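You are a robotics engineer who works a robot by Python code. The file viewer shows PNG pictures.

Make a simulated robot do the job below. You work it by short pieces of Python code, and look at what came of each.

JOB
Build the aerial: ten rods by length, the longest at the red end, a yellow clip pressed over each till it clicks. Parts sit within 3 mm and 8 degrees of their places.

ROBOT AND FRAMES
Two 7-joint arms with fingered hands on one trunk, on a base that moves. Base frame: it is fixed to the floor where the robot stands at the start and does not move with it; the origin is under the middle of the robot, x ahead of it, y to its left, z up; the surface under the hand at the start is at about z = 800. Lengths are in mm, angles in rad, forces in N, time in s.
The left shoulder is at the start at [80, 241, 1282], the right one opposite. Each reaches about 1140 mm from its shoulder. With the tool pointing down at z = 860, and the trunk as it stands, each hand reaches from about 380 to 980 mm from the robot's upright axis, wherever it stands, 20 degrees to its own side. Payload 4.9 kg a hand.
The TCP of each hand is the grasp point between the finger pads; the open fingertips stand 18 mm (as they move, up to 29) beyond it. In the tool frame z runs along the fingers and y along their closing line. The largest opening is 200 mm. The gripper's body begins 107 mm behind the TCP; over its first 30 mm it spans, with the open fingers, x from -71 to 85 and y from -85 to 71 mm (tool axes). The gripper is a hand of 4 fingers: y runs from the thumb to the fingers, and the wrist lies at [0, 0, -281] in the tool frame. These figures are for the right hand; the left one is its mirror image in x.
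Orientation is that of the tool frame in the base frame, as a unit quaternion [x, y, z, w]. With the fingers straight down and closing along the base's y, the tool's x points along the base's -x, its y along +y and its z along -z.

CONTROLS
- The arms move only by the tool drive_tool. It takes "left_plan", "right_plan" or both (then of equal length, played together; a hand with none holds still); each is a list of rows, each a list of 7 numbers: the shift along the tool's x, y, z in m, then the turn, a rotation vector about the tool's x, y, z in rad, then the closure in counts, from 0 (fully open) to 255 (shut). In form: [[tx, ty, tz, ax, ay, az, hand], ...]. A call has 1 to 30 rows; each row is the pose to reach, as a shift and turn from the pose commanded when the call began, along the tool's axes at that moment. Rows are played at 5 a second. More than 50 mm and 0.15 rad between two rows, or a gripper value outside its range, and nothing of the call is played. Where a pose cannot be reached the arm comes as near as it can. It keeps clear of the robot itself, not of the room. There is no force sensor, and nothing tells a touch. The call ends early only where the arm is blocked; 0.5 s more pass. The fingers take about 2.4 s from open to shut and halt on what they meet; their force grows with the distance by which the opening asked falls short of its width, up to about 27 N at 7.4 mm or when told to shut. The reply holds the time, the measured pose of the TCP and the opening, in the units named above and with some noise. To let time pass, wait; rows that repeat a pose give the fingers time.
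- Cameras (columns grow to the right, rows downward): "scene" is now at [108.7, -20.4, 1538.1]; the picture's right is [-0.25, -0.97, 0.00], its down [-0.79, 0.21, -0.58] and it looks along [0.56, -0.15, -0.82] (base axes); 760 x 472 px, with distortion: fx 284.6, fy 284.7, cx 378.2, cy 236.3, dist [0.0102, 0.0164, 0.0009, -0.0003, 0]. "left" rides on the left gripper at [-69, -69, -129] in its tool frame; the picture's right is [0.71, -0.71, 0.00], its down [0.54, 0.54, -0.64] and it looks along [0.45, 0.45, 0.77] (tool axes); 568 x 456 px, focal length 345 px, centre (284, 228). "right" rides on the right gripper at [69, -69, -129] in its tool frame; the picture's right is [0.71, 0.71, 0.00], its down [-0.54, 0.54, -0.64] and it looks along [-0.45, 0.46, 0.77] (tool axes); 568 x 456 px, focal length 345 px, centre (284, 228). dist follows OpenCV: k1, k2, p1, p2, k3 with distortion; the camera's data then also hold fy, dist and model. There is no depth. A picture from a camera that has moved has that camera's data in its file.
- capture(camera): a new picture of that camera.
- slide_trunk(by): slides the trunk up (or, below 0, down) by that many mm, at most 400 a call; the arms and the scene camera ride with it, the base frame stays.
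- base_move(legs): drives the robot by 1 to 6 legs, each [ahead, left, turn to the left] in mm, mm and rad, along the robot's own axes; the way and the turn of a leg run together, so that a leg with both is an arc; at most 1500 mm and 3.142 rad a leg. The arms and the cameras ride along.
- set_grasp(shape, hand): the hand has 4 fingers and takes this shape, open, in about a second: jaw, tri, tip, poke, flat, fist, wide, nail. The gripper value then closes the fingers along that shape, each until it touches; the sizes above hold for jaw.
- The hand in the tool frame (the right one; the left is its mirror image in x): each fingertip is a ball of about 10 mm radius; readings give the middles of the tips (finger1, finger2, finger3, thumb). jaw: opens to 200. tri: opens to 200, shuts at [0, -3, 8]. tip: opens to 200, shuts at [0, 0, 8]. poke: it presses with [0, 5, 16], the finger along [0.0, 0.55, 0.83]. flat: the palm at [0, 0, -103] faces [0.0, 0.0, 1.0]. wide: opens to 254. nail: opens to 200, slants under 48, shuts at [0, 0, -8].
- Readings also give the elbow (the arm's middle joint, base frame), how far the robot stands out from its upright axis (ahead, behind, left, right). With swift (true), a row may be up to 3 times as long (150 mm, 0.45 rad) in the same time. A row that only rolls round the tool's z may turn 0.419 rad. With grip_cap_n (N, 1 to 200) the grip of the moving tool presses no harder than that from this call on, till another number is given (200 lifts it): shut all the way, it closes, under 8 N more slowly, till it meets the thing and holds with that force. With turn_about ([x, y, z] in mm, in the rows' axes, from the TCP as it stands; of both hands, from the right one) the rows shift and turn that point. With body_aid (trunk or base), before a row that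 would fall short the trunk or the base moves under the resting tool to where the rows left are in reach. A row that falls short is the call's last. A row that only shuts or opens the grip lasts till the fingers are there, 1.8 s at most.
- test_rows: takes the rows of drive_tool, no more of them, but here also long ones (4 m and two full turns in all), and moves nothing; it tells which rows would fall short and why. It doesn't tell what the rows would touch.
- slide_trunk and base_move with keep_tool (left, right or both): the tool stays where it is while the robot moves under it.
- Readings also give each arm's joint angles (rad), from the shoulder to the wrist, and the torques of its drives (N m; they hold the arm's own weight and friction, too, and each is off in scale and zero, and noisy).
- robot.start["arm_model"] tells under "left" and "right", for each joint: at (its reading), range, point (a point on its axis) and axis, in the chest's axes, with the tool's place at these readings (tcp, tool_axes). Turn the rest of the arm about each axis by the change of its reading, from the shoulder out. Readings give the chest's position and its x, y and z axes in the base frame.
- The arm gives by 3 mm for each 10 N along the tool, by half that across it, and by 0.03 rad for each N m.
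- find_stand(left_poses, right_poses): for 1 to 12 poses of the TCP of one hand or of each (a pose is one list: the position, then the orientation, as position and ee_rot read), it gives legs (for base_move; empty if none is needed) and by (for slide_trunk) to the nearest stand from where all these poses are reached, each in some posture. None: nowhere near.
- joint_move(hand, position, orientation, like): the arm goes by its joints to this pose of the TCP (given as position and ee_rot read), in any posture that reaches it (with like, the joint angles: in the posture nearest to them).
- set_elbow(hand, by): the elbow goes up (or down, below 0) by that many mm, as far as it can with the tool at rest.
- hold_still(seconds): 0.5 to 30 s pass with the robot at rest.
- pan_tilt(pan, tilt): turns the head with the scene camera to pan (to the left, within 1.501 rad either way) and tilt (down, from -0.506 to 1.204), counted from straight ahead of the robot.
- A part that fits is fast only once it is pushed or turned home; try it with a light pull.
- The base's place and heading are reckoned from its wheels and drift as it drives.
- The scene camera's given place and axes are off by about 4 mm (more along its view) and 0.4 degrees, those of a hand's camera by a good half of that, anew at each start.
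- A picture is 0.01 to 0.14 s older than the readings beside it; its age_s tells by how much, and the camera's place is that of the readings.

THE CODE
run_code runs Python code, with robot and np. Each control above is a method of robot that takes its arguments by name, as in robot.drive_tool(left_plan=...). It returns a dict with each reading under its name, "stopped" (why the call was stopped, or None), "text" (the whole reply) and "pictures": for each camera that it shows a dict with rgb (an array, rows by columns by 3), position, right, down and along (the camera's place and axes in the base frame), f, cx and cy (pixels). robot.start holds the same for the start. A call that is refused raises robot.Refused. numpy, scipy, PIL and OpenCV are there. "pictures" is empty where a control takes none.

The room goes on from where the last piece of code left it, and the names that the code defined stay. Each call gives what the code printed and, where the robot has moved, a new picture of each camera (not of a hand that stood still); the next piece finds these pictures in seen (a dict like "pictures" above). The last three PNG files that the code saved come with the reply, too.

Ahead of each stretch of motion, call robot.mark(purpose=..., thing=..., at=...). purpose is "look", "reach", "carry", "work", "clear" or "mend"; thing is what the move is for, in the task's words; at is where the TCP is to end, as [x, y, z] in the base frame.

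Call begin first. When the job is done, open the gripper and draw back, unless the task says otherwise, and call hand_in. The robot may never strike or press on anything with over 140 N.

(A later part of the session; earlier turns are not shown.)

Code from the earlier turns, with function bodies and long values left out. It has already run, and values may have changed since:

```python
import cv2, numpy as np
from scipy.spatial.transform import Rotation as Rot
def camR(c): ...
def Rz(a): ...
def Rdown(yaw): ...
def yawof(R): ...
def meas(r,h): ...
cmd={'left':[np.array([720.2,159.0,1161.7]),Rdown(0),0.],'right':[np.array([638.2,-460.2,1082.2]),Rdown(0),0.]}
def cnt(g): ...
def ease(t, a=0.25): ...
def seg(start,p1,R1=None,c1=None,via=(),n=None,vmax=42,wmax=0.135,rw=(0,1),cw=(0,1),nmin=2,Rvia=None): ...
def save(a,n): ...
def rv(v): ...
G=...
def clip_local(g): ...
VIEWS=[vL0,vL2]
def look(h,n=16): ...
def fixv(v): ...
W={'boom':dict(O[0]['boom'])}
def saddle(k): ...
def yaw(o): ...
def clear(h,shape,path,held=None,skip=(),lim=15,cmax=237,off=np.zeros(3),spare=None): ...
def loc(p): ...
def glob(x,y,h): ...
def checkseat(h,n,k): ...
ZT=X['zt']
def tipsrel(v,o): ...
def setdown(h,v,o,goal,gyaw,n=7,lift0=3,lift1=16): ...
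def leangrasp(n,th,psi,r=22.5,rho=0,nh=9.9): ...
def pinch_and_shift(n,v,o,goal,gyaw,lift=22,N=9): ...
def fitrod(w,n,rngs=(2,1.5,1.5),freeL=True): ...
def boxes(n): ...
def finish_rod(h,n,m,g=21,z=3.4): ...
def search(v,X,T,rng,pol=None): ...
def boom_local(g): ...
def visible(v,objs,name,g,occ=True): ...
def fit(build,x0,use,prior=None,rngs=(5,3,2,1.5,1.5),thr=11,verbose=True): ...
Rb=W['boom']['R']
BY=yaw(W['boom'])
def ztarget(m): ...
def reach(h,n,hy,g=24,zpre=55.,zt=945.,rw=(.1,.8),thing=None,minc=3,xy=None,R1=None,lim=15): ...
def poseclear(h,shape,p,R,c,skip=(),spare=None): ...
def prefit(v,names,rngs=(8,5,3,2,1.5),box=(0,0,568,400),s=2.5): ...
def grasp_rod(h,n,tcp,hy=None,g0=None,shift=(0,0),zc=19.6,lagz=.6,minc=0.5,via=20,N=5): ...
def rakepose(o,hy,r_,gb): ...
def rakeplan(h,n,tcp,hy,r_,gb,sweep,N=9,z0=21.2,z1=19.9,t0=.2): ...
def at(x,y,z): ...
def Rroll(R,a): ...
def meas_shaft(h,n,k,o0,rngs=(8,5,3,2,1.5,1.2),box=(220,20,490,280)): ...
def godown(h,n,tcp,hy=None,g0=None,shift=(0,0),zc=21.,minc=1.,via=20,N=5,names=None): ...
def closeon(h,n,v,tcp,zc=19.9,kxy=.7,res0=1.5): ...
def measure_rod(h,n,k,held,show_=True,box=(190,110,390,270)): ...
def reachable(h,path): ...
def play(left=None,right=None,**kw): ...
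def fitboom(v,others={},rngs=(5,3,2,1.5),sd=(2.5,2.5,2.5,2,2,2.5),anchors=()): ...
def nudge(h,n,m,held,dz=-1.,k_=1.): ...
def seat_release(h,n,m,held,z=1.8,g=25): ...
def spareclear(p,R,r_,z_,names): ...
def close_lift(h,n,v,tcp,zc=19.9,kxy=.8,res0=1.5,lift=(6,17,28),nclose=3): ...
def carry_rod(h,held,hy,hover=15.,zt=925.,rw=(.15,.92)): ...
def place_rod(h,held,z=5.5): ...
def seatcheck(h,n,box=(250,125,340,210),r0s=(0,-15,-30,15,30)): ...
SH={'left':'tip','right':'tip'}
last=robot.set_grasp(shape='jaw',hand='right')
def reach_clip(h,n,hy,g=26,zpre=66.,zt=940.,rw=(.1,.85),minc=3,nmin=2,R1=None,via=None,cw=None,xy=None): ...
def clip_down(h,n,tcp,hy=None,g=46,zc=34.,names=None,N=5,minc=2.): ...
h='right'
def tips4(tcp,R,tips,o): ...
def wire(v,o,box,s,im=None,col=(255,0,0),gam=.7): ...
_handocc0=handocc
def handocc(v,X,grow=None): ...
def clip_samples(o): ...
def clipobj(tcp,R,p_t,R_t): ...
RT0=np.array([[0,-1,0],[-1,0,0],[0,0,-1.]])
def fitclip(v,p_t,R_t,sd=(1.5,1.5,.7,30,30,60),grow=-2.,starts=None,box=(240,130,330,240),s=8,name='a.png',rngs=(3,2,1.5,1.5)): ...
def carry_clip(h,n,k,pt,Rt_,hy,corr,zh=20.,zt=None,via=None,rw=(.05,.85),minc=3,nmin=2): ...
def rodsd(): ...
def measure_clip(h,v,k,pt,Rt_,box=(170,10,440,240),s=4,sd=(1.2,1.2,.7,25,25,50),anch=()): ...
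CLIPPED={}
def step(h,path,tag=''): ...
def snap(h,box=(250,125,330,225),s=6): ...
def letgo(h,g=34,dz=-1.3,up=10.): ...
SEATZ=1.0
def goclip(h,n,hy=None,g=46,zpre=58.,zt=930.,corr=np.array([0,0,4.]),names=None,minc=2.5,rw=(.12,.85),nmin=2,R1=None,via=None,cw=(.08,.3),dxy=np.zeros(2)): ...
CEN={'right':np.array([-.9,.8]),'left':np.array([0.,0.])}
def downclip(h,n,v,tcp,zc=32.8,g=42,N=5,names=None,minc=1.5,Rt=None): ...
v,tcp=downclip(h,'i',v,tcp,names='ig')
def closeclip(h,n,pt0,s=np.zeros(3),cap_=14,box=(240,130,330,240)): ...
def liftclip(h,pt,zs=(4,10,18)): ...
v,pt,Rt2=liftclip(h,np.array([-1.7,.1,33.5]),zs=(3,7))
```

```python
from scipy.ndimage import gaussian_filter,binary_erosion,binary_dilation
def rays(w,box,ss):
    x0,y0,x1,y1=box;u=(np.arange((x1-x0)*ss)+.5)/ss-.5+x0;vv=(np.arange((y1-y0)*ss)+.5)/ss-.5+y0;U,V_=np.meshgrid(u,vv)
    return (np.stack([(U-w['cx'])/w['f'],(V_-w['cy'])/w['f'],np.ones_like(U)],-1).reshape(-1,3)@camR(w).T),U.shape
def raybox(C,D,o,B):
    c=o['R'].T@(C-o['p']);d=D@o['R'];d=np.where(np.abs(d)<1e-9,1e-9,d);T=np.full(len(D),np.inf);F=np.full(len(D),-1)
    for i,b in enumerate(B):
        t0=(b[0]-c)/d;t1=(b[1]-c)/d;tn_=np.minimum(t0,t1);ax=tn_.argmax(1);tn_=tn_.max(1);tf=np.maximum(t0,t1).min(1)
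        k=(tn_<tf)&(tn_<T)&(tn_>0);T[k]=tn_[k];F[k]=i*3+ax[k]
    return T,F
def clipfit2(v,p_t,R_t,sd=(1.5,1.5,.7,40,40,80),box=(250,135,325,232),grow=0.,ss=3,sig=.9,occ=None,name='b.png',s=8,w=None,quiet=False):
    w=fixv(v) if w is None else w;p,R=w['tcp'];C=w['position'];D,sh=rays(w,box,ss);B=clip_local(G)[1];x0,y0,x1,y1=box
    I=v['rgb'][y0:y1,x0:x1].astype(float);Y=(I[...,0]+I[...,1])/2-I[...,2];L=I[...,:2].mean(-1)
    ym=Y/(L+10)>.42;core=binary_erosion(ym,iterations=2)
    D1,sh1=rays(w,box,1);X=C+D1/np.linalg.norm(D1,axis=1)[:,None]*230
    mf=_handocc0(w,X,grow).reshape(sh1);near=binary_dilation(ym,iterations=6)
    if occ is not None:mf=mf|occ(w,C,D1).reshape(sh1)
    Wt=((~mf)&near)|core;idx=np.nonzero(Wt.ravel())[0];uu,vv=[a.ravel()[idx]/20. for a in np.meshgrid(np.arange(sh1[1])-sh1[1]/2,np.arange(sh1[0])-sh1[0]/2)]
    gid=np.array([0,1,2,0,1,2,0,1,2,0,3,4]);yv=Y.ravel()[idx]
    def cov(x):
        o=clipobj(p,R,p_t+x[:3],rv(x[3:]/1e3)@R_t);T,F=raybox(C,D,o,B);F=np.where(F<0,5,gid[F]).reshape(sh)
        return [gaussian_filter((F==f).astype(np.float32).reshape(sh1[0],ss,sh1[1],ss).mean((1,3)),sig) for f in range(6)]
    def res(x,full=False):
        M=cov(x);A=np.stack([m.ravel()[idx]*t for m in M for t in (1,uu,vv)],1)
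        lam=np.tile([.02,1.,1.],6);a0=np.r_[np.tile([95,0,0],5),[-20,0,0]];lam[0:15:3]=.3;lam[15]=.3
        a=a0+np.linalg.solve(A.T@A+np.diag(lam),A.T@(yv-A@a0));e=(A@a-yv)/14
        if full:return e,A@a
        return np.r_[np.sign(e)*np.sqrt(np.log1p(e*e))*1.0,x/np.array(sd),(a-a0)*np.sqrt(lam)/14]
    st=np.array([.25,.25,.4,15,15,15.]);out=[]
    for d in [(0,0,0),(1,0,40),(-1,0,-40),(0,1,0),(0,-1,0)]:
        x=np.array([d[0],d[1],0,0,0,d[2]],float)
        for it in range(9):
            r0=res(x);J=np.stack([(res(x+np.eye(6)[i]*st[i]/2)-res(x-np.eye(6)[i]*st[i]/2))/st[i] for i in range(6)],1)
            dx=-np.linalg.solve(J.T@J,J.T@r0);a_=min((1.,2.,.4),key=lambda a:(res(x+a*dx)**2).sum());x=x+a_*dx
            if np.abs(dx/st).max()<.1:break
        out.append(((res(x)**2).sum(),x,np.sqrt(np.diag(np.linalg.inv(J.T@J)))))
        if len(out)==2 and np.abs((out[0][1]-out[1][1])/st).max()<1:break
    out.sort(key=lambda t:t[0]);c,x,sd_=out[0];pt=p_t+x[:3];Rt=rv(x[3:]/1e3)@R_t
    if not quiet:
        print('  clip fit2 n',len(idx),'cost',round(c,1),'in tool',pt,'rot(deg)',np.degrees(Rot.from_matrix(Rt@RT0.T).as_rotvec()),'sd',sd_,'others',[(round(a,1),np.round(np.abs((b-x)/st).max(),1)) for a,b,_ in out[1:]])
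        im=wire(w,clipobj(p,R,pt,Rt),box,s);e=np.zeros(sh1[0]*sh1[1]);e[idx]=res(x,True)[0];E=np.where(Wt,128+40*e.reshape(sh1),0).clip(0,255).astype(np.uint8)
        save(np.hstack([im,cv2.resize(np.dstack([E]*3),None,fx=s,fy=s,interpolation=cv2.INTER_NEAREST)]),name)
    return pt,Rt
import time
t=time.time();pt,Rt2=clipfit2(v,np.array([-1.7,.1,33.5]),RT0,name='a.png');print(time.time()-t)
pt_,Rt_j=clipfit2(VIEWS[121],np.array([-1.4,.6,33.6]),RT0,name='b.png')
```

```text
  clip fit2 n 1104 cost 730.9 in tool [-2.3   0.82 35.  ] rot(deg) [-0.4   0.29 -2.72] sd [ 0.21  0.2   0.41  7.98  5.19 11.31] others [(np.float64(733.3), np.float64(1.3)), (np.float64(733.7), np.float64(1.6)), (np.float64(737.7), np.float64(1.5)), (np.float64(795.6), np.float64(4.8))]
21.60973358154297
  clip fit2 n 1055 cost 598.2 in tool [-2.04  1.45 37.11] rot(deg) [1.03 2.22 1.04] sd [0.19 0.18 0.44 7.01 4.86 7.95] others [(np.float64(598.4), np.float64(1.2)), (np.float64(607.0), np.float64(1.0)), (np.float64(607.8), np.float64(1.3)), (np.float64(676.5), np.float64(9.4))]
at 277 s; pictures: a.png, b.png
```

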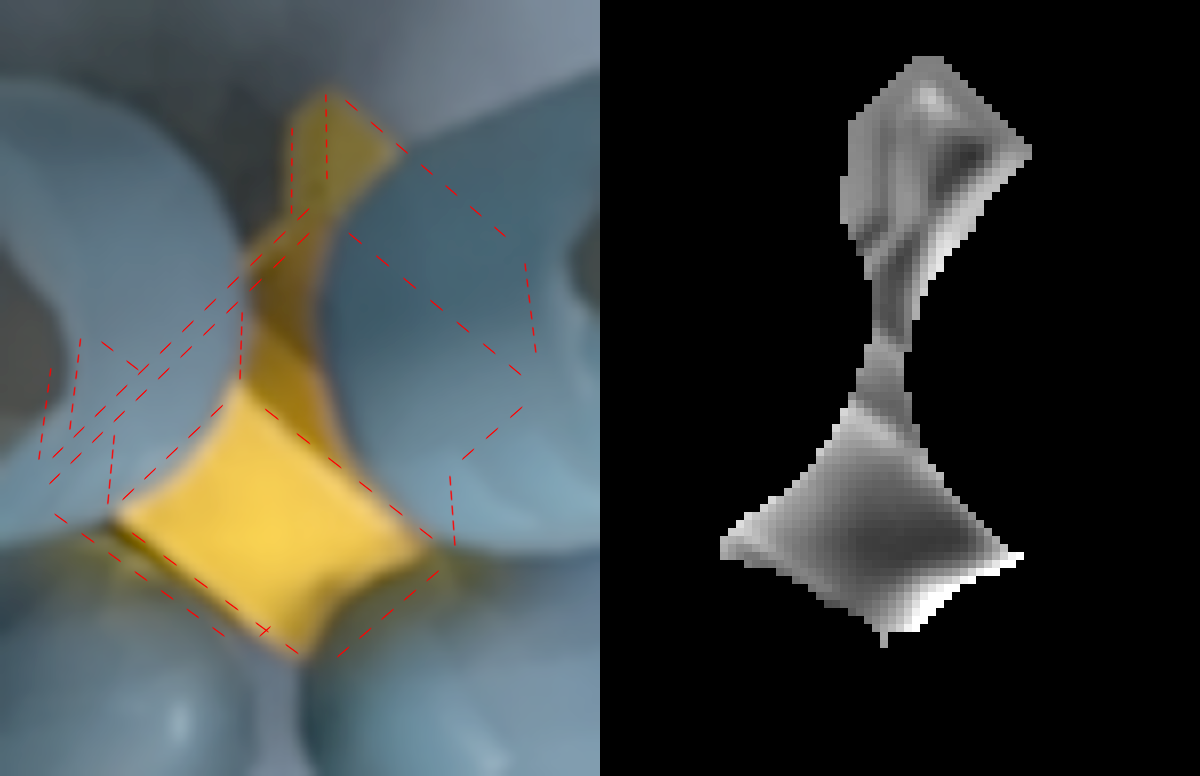

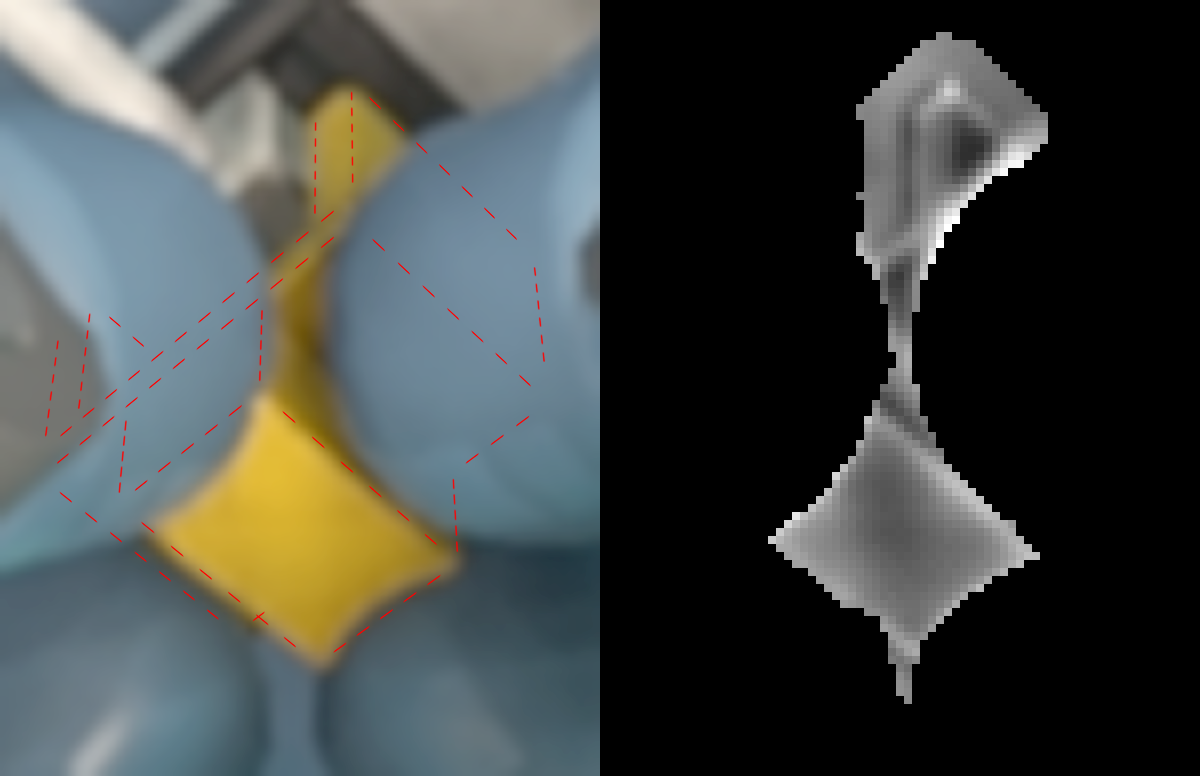

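```python
pt=np.array([-2.0,.55,33.65]);Rt_=rv(np.radians([0,0,-1.8]))@RT0
v=carry_clip(h,'i',9,pt,Rt_,BY-90,np.array([-1,2.6,4.6]),zh=17,zt=950)
w,pt2,Rt2,d,e=measure_clip(h,v,9,pt,Rt_)
```

```text
right rows 16 clearance {'table': (9.7, 0, (10, 7, 31)), 'j': (14.2, 15, (-13, 7, 31)), 'H': (5.2, 15, (10, 7, 31)), 'boom': (10.8, 15, (10, 7, 31))}
right t 280.6 stop None pos [635.8 -50.1 913.8] res [0.4  1.19 1.04] rot res(mrad) [5.85 2.39 4.19] gap 29.8 cnt 237.2
  tips [[15.8, 0.4, 4.1], [0.2, 14.1, 3.3], [-17.6, 1.0, 3.8], [0.0, -18.7, 5.9]] q [0.557, 1.278, -1.518, 1.836, 1.3, -1.688, 1.405] tau [-3.34, 27.85, 17.99, 2.65, -0.17, -0.14, 0.03] chest [5.7, 3.6, 1284.2]
view 134 given cam in tool [ 0.46 -2.38 -0.99] base [-2.28  0.8   1.  ] rot [-2.42 -0.2  -2.4 ]
  boom fit 79 0.1 correction [-1.8   1.81  4.29  0.07 -0.7  -0.12] others [(79, np.float64(0.0)), (79, np.float64(0.0)), (79, np.float64(0.0)), (53, np.float64(2.5)), (34, np.float64(3.4))]
  clip fit 32 0.14 in tool [-1.66  0.44 33.57] rot(deg, tool) [-0.2   0.86 -2.53] sd [ 0.4   0.49  0.64 14.68 13.04 17.17] others [(32, 0.17, np.float64(0.1)), (31, 0.19, np.float64(0.0)), (28, 0.13, np.float64(0.9)), (28, 0.15, np.float64(0.8))]
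clip rel saddle [-0.62  0.89 17.8 ] [ 0.96  0.09 -1.18]
by the prior grip [-0.52  0.54 17.72] [ 0.23 -0.14 -0.33]
at 281 s; pictures: scene, right, b.png, a.png
```

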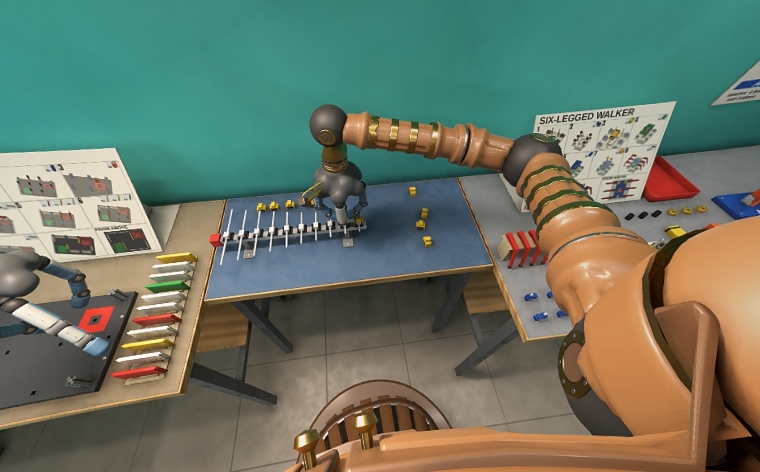

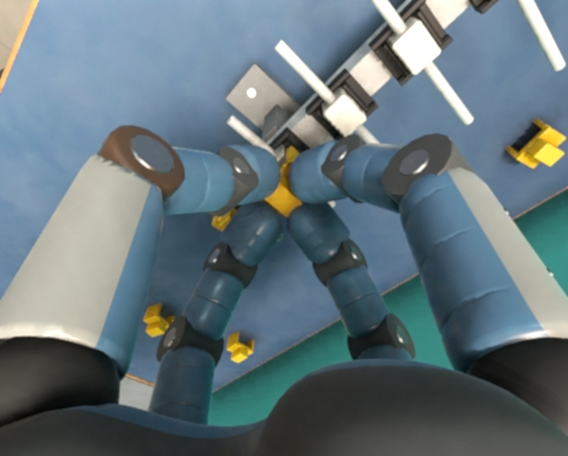

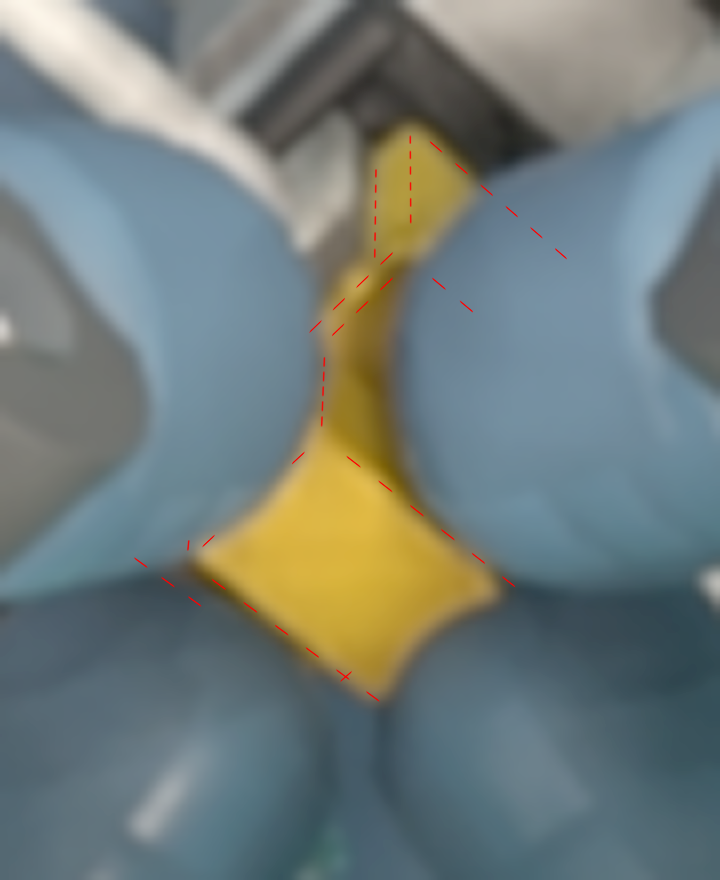

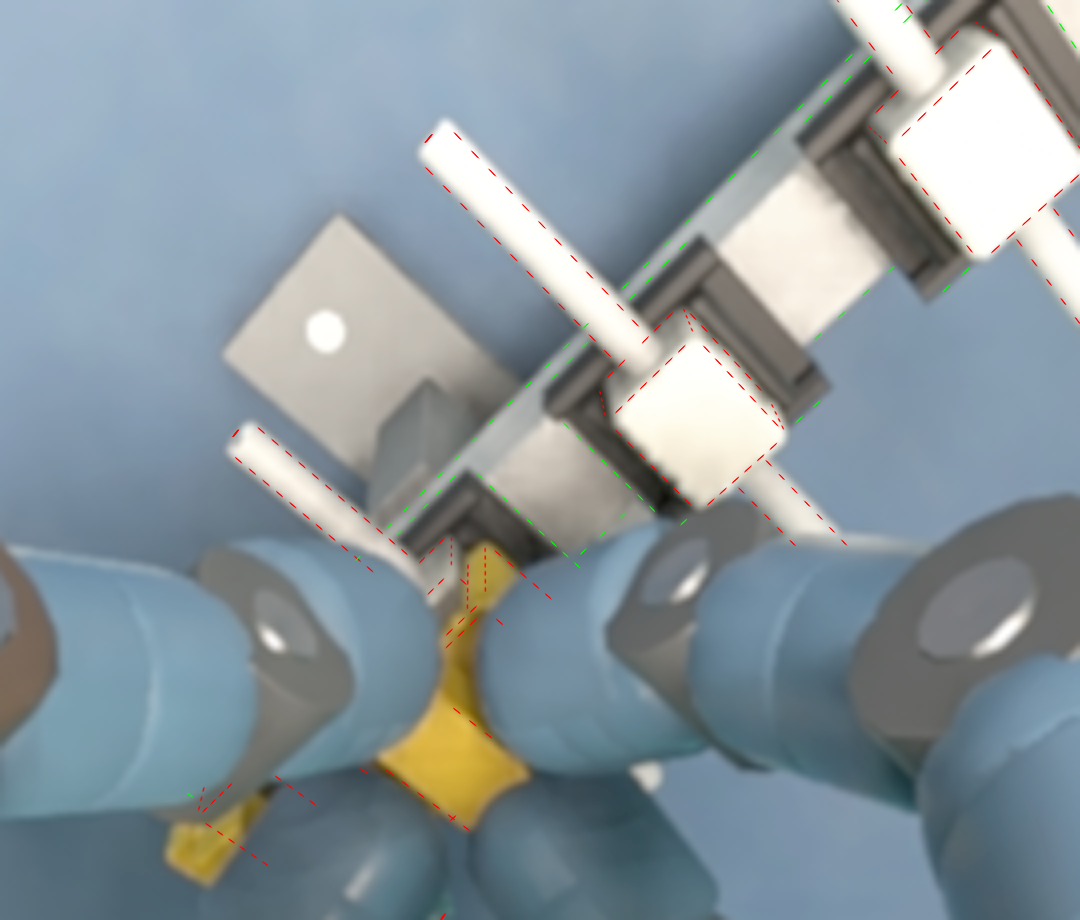

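```python
def insert(h,k,d,ey=0.,z=-1.2,n=7):
    p0,R0_,c=cmd[h];s=Rb@[-d[0],-d[1],0];dz=z-d[2]
    zs=[.14,.36,.56,.71,.82,.92,1.] if n==7 else ease(np.arange(1,n+1)/n);fs=[.6,.95,1,1,1,1,1,1,1,1]
    robot.mark(purpose='carry',thing='yellow clip',at=list(map(float,saddle(k)+[0,0,34.6])))
    play(**{h:[[p0+s*f+[0,0,dz*t],Rz(-ey*f)@R0_,c] for t,f in zip(zs,fs)]});return look(h,24)
v=insert(h,9,np.array([-.5,.15,17.4]),ey=.5)
w,pt2,Rt2,d,e=measure_clip(h,v,9,pt,Rt_,sd=(1.2,1.2,1.5,30,30,50))
```

```text
right t 282.3 stop None pos [636.8 -50.3 897.5] res [0.92 1.2  3.34] rot res(mrad) [5.87 2.36 2.94] gap 29.4 cnt 237.2
  tips [[17.1, -0.6, 5.0], [1.0, 14.4, 3.1], [-17.2, 0.8, 4.0], [-0.2, -17.0, 4.9]] q [0.56, 1.257, -1.536, 1.824, 1.276, -1.672, 1.4] tau [-1.96, 25.31, 13.59, 1.85, 0.12, -0.99, 0.1] chest [5.4, 4.0, 1284.3]
view 135 given cam in tool [-0.39 -1.43 -2.1 ] base [-1.46 -0.17  2.1 ] rot [-2.43 -0.66 -0.11]
  boom fit 68 0.11 correction [-1.56  1.72  4.54 -0.27 -0.69  1.3 ] others [(68, np.float64(0.0)), (68, np.float64(0.0)), (68, np.float64(0.0)), (44, np.float64(3.6)), (23, np.float64(3.3))]
  clip fit 33 0.16 in tool [-1.99 -0.43 34.02] rot(deg, tool) [ 0.22  0.65 -1.7 ] sd [ 0.52  0.67  1.1  20.83 13.98 21.62] others [(33, 0.16, np.float64(0.0)), (31, 0.15, np.float64(0.4)), (31, 0.15, np.float64(0.4)), (31, 0.15, np.float64(0.4))]
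clip rel saddle [-0.25  0.43  1.3 ] [-0.36 -0.35 -0.96]
by the prior grip [0.73 0.39 1.67] [-0.26 -0.14 -0.31]
at 282 s; pictures: scene, right, b.png, a.png
```

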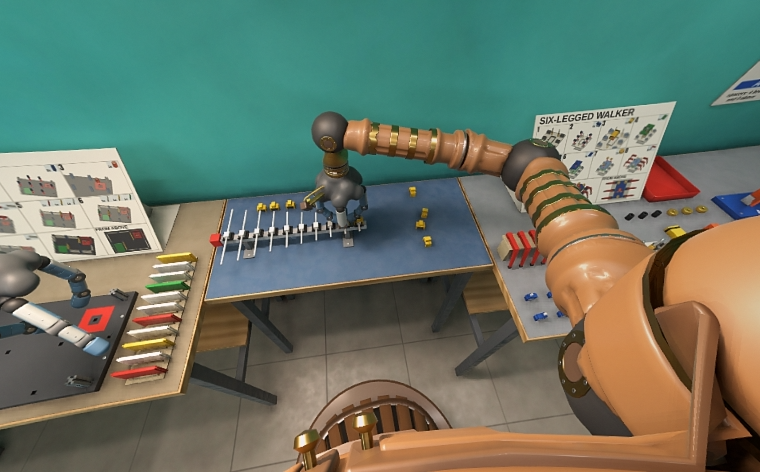

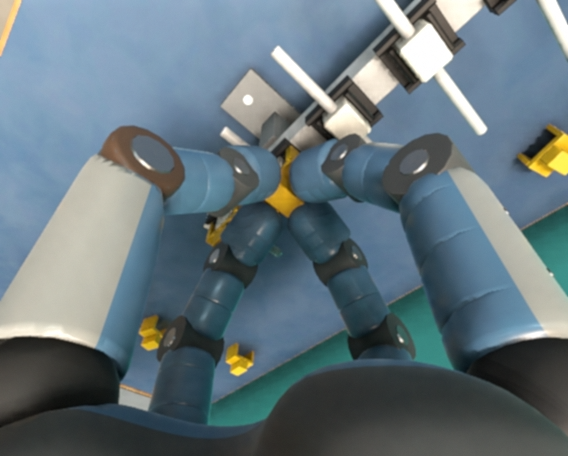

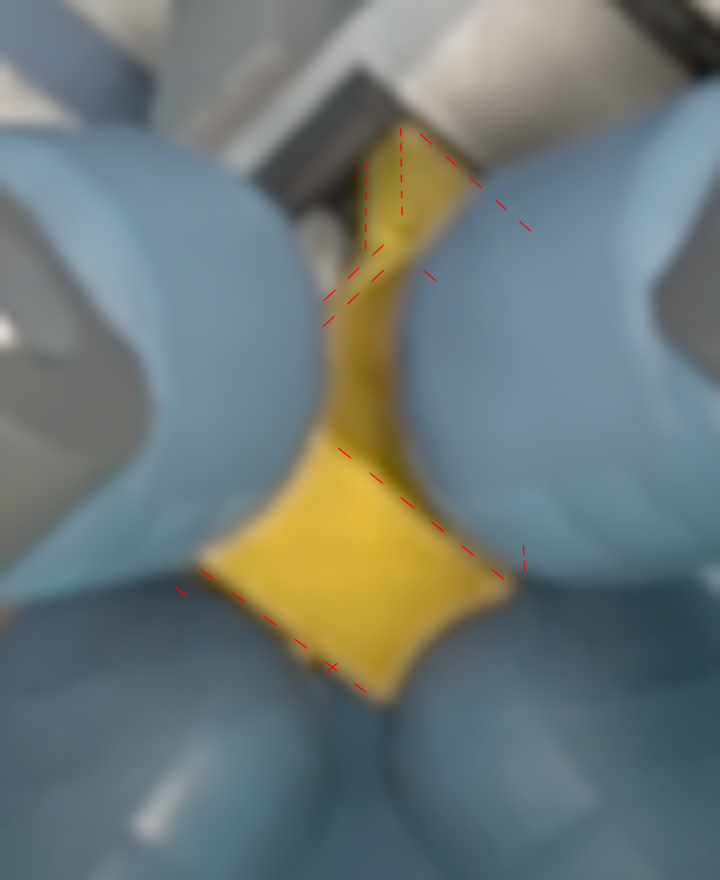

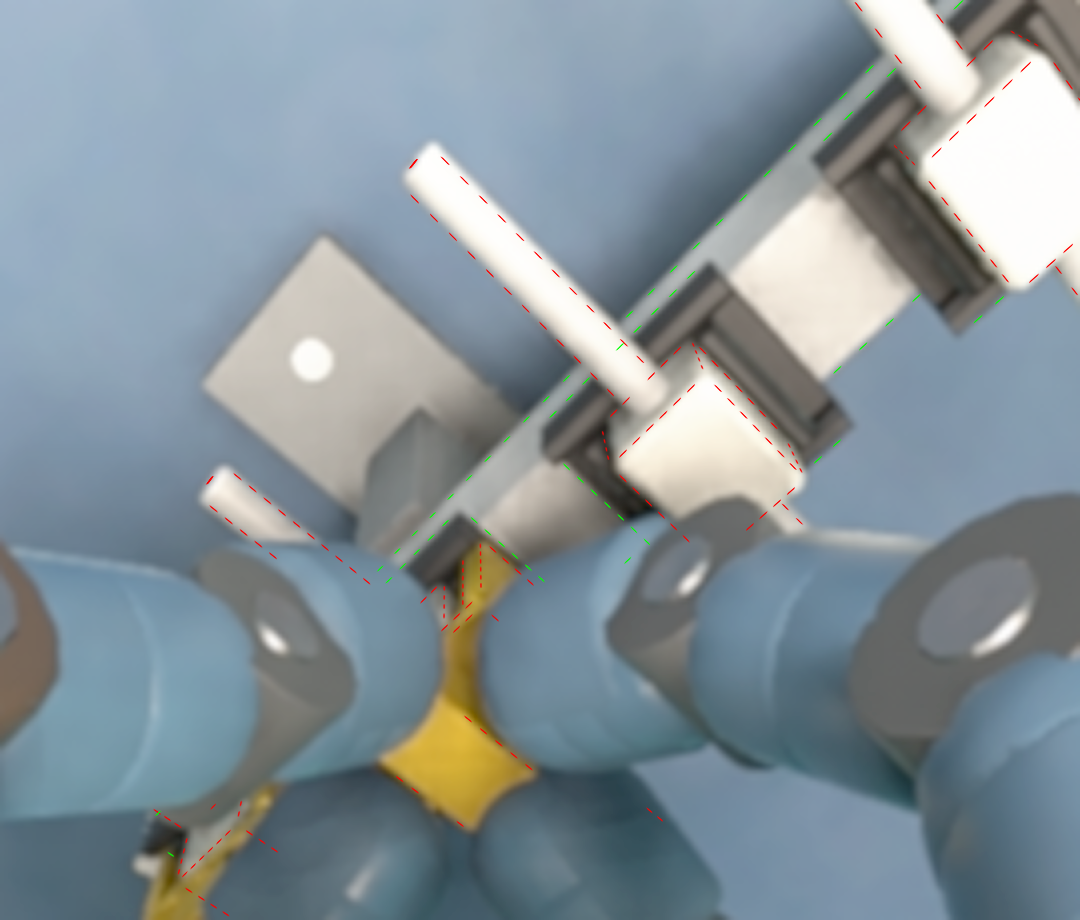

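```python
def presspull(h,k,give=10.,pull=1.3,box=(250,125,330,225)):
    p0,R0_,c=cmd[h];z0=meas(last,h)[0][2];t0=np.array(last[h+'_joint torques'])
    robot.mark(purpose='work',thing='yellow clip',at=list(map(float,saddle(k)+[0,0,34.6])))
    ims=[snap(h,box)];zs=np.linspace(p0[2],z0-give,4)[1:]
    r,p=step(h,[[np.r_[p0[:2],z],R0_,c] for z in zs],'press');ims.append(snap(h,box))
    home=p[2]+.45
    r,p=step(h,[[np.r_[p0[:2],z],R0_,c] for z in (home-6.5,home-2.5,home+.2,home+pull)],'pull ');ims.append(snap(h,box))
    print('home',round(home,1),'rise',round(p[2]-home,2));save(np.hstack(ims),'c.png');return look(h,24)
v=presspull(h,9)
w,pt2,Rt2,d,e=measure_clip(h,v,9,pt,Rt_,sd=(1.2,1.2,1.5,30,30,50))
```

```text
press t 283.0 cmd z 887.5 pos [636.  -50.7 897. ] res [0.12 0.8  9.5 ] tau [-3.61 20.23  8.67  1.23] tips [3.4 3.1 4.8 4.3] [16.2  14.43 18.4  18.  ]
pull  t 284.1 cmd z 898.8 pos [636.7 -52.1 897.8] res [ 0.82 -0.6  -0.95] tau [-1.46 28.86 17.06  3.43] tips [5.2 3.1 4.1 4.3] [16.7  14.43 17.61 18.  ]
home 897.4 rise 0.35
view 136 given cam in tool [ 1.59 -0.43 -1.69] base [-0.16  1.63  1.7 ] rot [ 0.87 -1.04  0.67]
  boom fit 66 0.1 correction [-1.39  3.34  4.25 -0.27 -0.53  1.38] others [(66, np.float64(0.0)), (51, np.float64(2.3)), (51, np.float64(2.3)), (52, np.float64(2.5)), (19, np.float64(4.8))]
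  clip fit 36 0.17 in tool [-1.94 -0.12 34.02] rot(deg, tool) [ 1.33  0.   -2.23] sd [ 0.51  0.67  1.1  19.4  13.45 21.13] others [(35, 0.16, np.float64(0.0)), (35, 0.16, np.float64(0.0)), (32, 0.15, np.float64(0.2)), (33, 0.19, np.float64(0.1))]
clip rel saddle [0.15 0.31 1.31] [ 0.19 -1.48 -0.34]
by the prior grip [0.81 0.22 1.68] [-0.25 -0.14 -0.3 ]
at 284 s; pictures: scene, c.png, b.png, a.png
```

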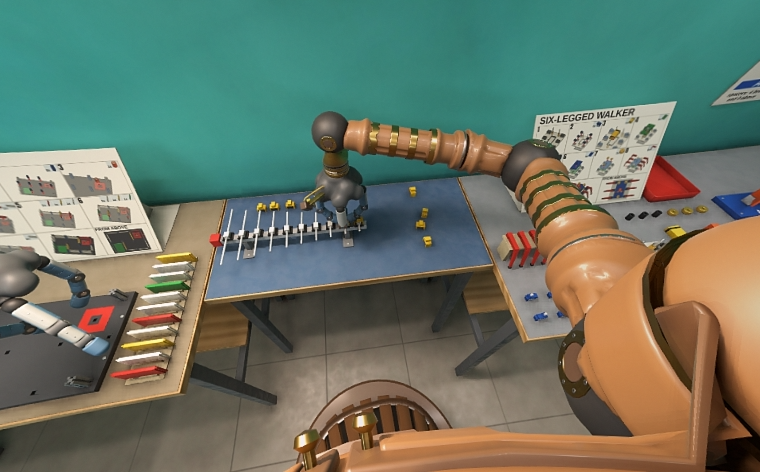

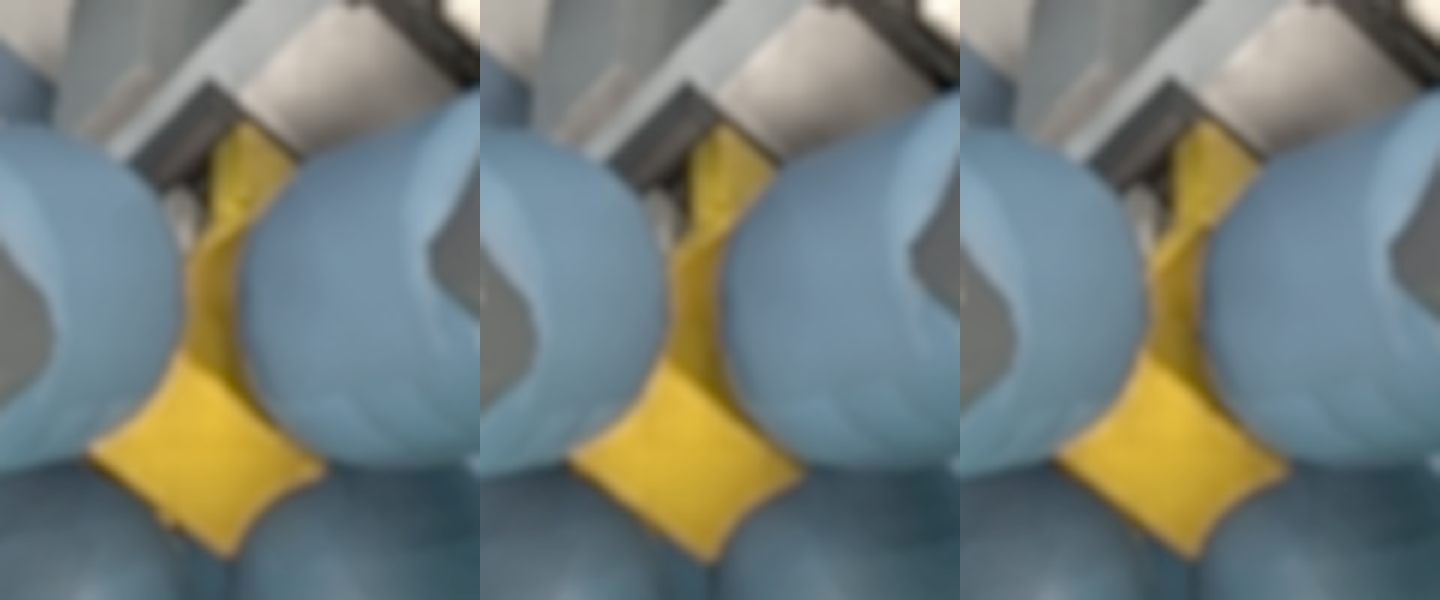

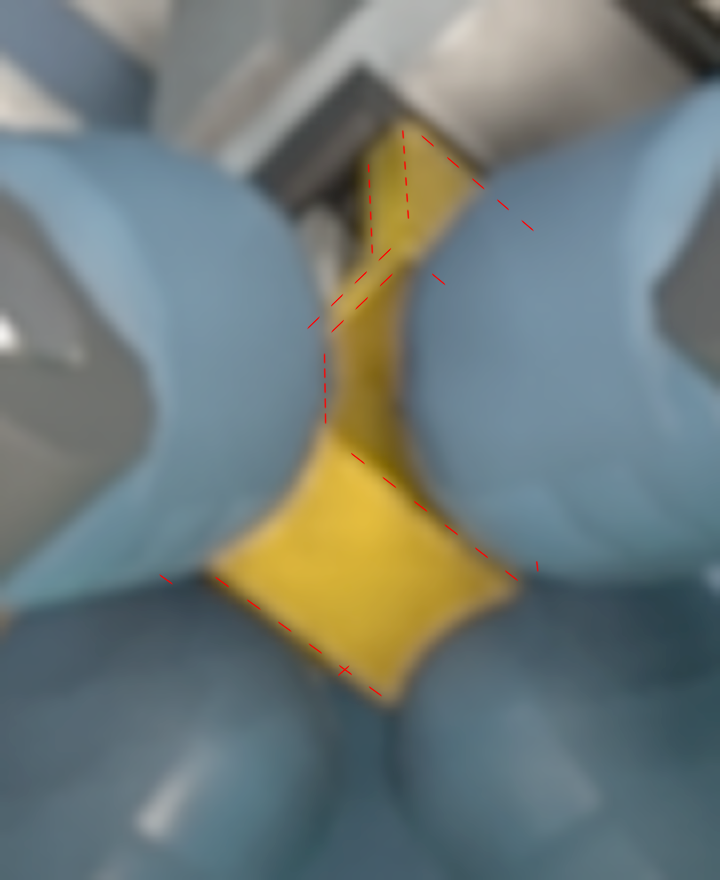

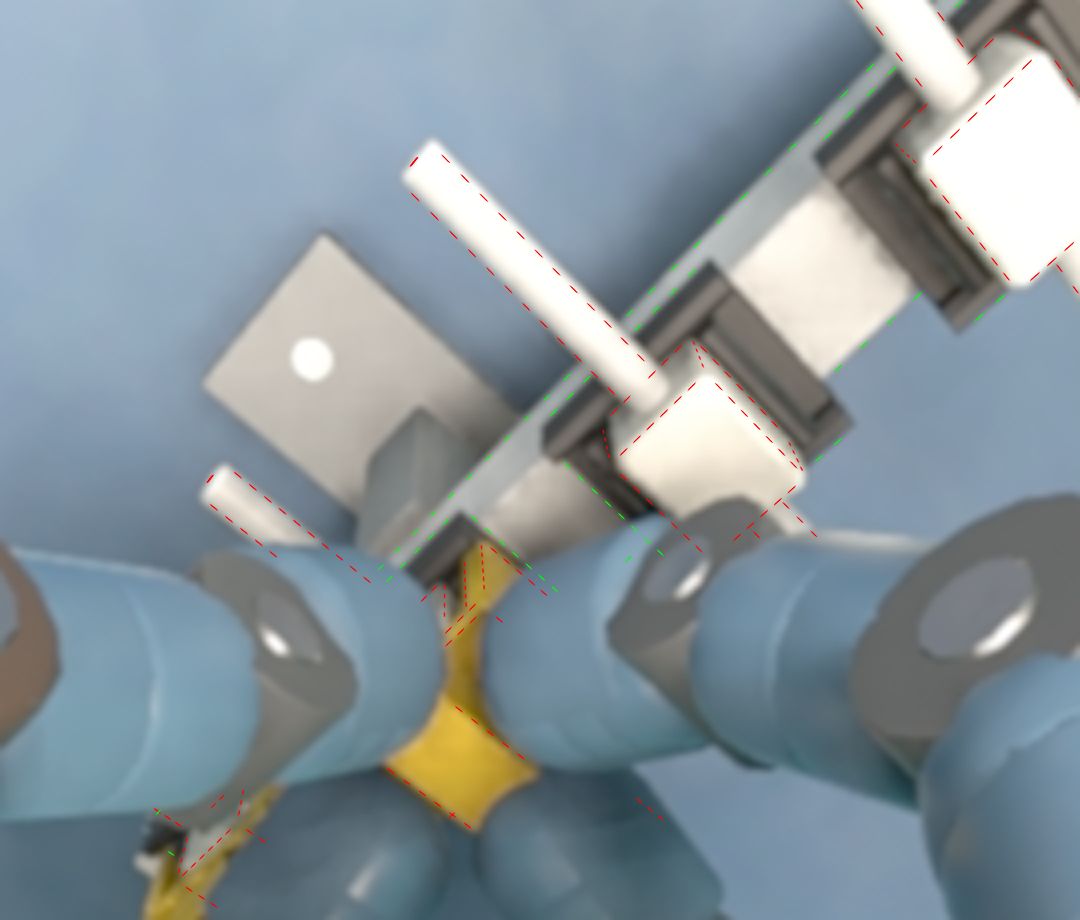

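```python
W['i']=dict(W['i'],p=saddle(9)+[0,0,SEATZ],R=Rb.copy());CLIPPED[9]='i'
letgo(h,g=25,dz=-1.2)
save(snap(h,(220,100,360,250),6),'c.png')
```

```text
right t 285.0 stop None pos [636.9 -52.  897.9] res [ 1.02 -0.5   0.35] rot res(mrad) [5.87 2.36 2.94] gap 30.1 cnt 223.1
  tips [[17.2, -1.5, 5.7], [1.0, 14.4, 3.1], [-17.6, -0.5, 4.1], [-0.3, -18.0, 4.3]] q [0.559, 1.253, -1.532, 1.824, 1.272, -1.677, 1.4] tau [-2.99, 28.06, 16.97, 3.32, 0.49, -0.5, 0.22] chest [5.6, 1.7, 1285.1]
at 285 s; pictures: scene, c.png
```

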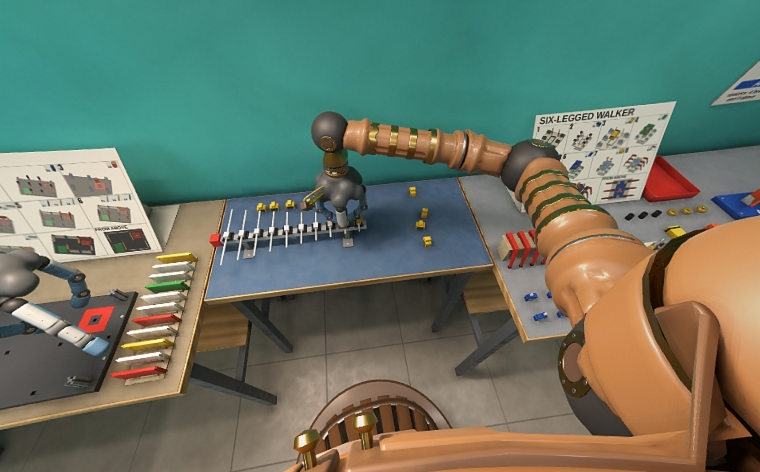

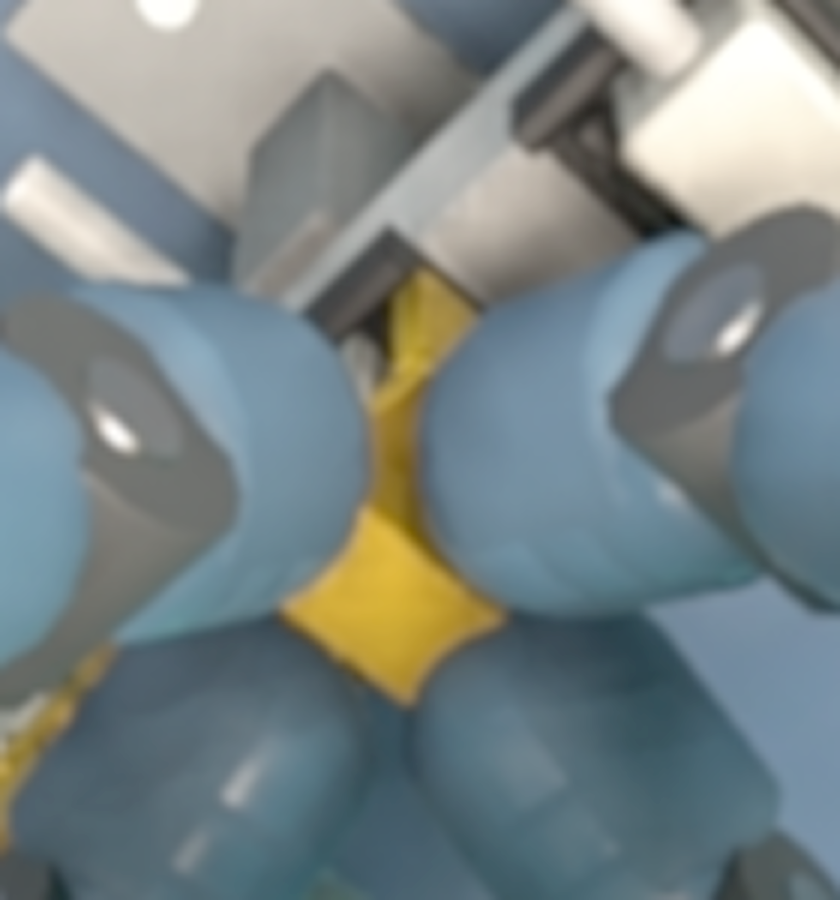

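```python
p0,R0_,c0_=cmd[h]
play(right=[[p0,R0_,cnt(33)]])
save(snap(h,(220,100,360,250),6),'c.png')
```

```text
right t 285.7 stop None pos [635.  -50.2 898.3] res [-0.88  1.3   0.75] rot res(mrad) [5.87 2.36 2.94] gap 31.3 cnt 212.9
  tips [[24.2, -0.6, 8.1], [-0.4, 23.9, 7.6], [-20.0, 0.0, 5.4], [0.0, -25.5, 8.6]] q [0.557, 1.255, -1.531, 1.826, 1.274, -1.679, 1.401] tau [-1.19, 27.51, 16.0, 1.59, 0.05, -1.19, 0.25] chest [4.3, 2.0, 1283.5]
at 286 s; pictures: scene, c.png
```

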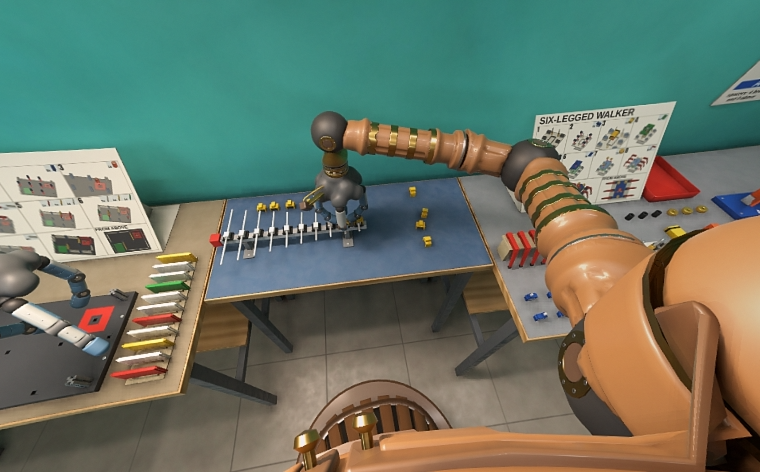

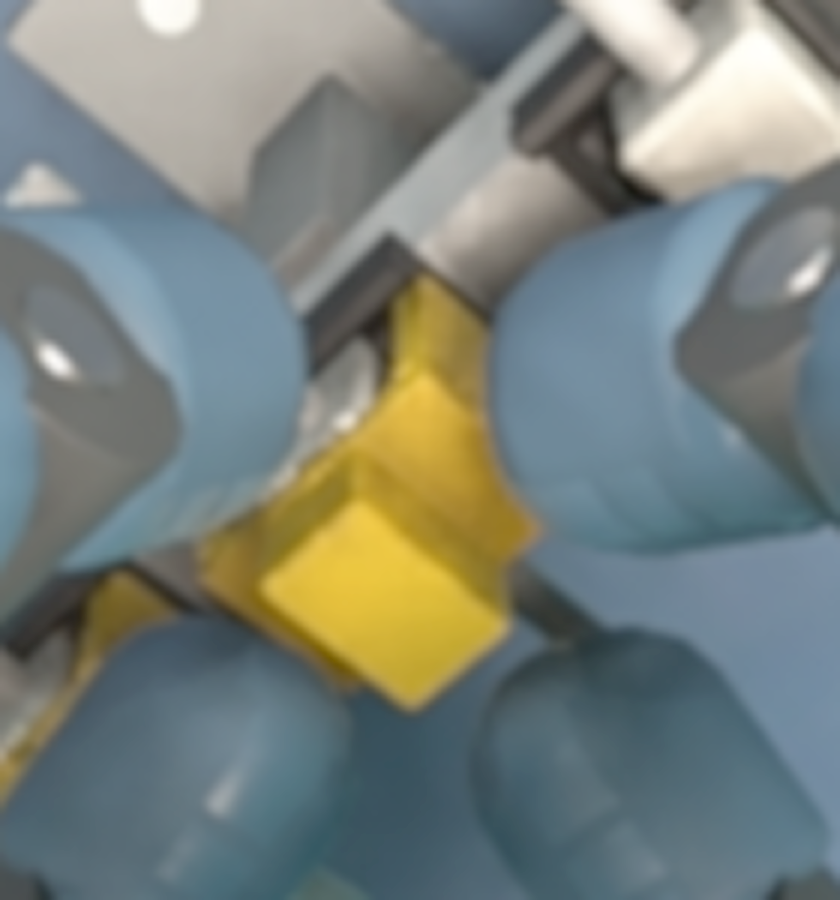

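```python
def goclip(h,n,hy=None,g=46,zpre=58.,zt=930.,corr=np.array([0,0,4.]),names=None,minc=2.5,rw=(.12,.85),nmin=2,R1=None,via=None,cw=(.1,.35),dxy=np.zeros(2),away=0.):
    p0,R0_,c=cmd[h];hy=yaw(W[n])+90 if hy is None else hy;pre=[]
    if away is not None:
        pre=[[p0+Rb@[0,away*.8,1.5],R0_,c],[p0+Rb@[0,away,7],R0_,c]];p0=pre[-1][0]
    tgt=W[n]['p']+[*dxy,zpre-3];dv=(tgt-p0)*[1,1,0]
    if via is None:via=[np.r_[p0[:2],zt],np.r_[(p0+dv*.2)[:2],zt+12],np.r_[(tgt-dv*.15)[:2],zt],np.r_[tgt[:2],zt-25]]
    path=seg([p0,R0_,c],tgt,Rdown(hy) if R1 is None else R1,cnt(g),via=via,rw=rw,cw=cw,vmax=44,wmax=.14,nmin=nmin)
    sv=cmd[h];cmd[h]=[p0,R0_,c];m=clear(h,SH[h],path,off=-corr);cmd[h]=sv
    if m<minc:raise RuntimeError('not run')
    robot.mark(purpose='reach',thing='yellow clip',at=list(map(float,W[n]['p']+[0,0,33.])))
    play(**{h:pre+path},grip_cap_n=200);v=look(h,24)
    N_,tcp=prefit(v,names or n,box=(60,0,460,330),s=3);W.update(N_)
    print('dz',tcp-v['tcp'][0],'clip in tool',v['tcp'][1].T@(W[n]['p']-tcp),'yaw',(yaw(W[n])-yawof(v['tcp'][1])+45)%90-45)
    return v,tcp
v,tcp=goclip(h,'h',names='hgf',away=2.5)
```

```text
right rows 21 clearance {'D': (12.0, 0, (26, 0, 7)), 'F': (13.4, 0, (-26, 0, 7)), 'i': (7.7, 0, (0, -26, 7)), 'j': (3.3, 0, (-26, 0, 7))}
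right t 290.8 stop None pos [ 549.1 -291.3  855.9] res [ 1.14 -0.57 -0.03] rot res(mrad) [ 2.03  1.97 -1.93] gap 46.0 cnt 196.4
  tips [[32.6, 0.2, 8.4], [-0.2, 32.0, 7.8], [-32.0, -0.3, 7.5], [0.1, -33.0, 8.6]] q [1.147, 1.358, -1.789, 2.131, 1.274, -1.501, -0.518] tau [-3.7, 24.53, 16.5, 2.58, -0.19, -0.18, 0.08] chest [4.5, 0.5, 1280.8]
view 137 given cam in tool [ 1.35  0.89 -1.49] base [-1.31  0.93  1.5 ] rot [ 0.09 -1.62 -0.01]
  fit: [(0, 'h', 83, 0.19), (0, 'g', 48, 0.18), (0, 'f', 48, 0.15)]
   zt [797.72] +- [1.26]
   h77 [ 549.33 -288.4   -92.91] +- [0.72 0.74 0.49]
   g350 [ 612.73 -289.32  -18.56] +- [1.05 0.73 0.85]
   f79 [ 659.3  -321.09 -119.3 ] +- [1.31 0.68 0.82]
   v0 [-0.01 -0.02  0.09  0.49  0.1  -0.01] +- [0.5  0.5  0.49 1.48 1.47 1.5 ]
h shift [1.37 2.33] -1.0 local [ -55.92 -582.52] -86.0
g shift [3.   1.38] -0.1 local [   7.12 -575.76] -11.6
f shift [0.35 3.34] -1.1 local [  57.19 -601.66] -112.3
dz [0.  0.  3.2] clip in tool [-0.24  2.79 58.18] yaw -0.8440526267606572
at 291 s; pictures: scene, right, a.png
```

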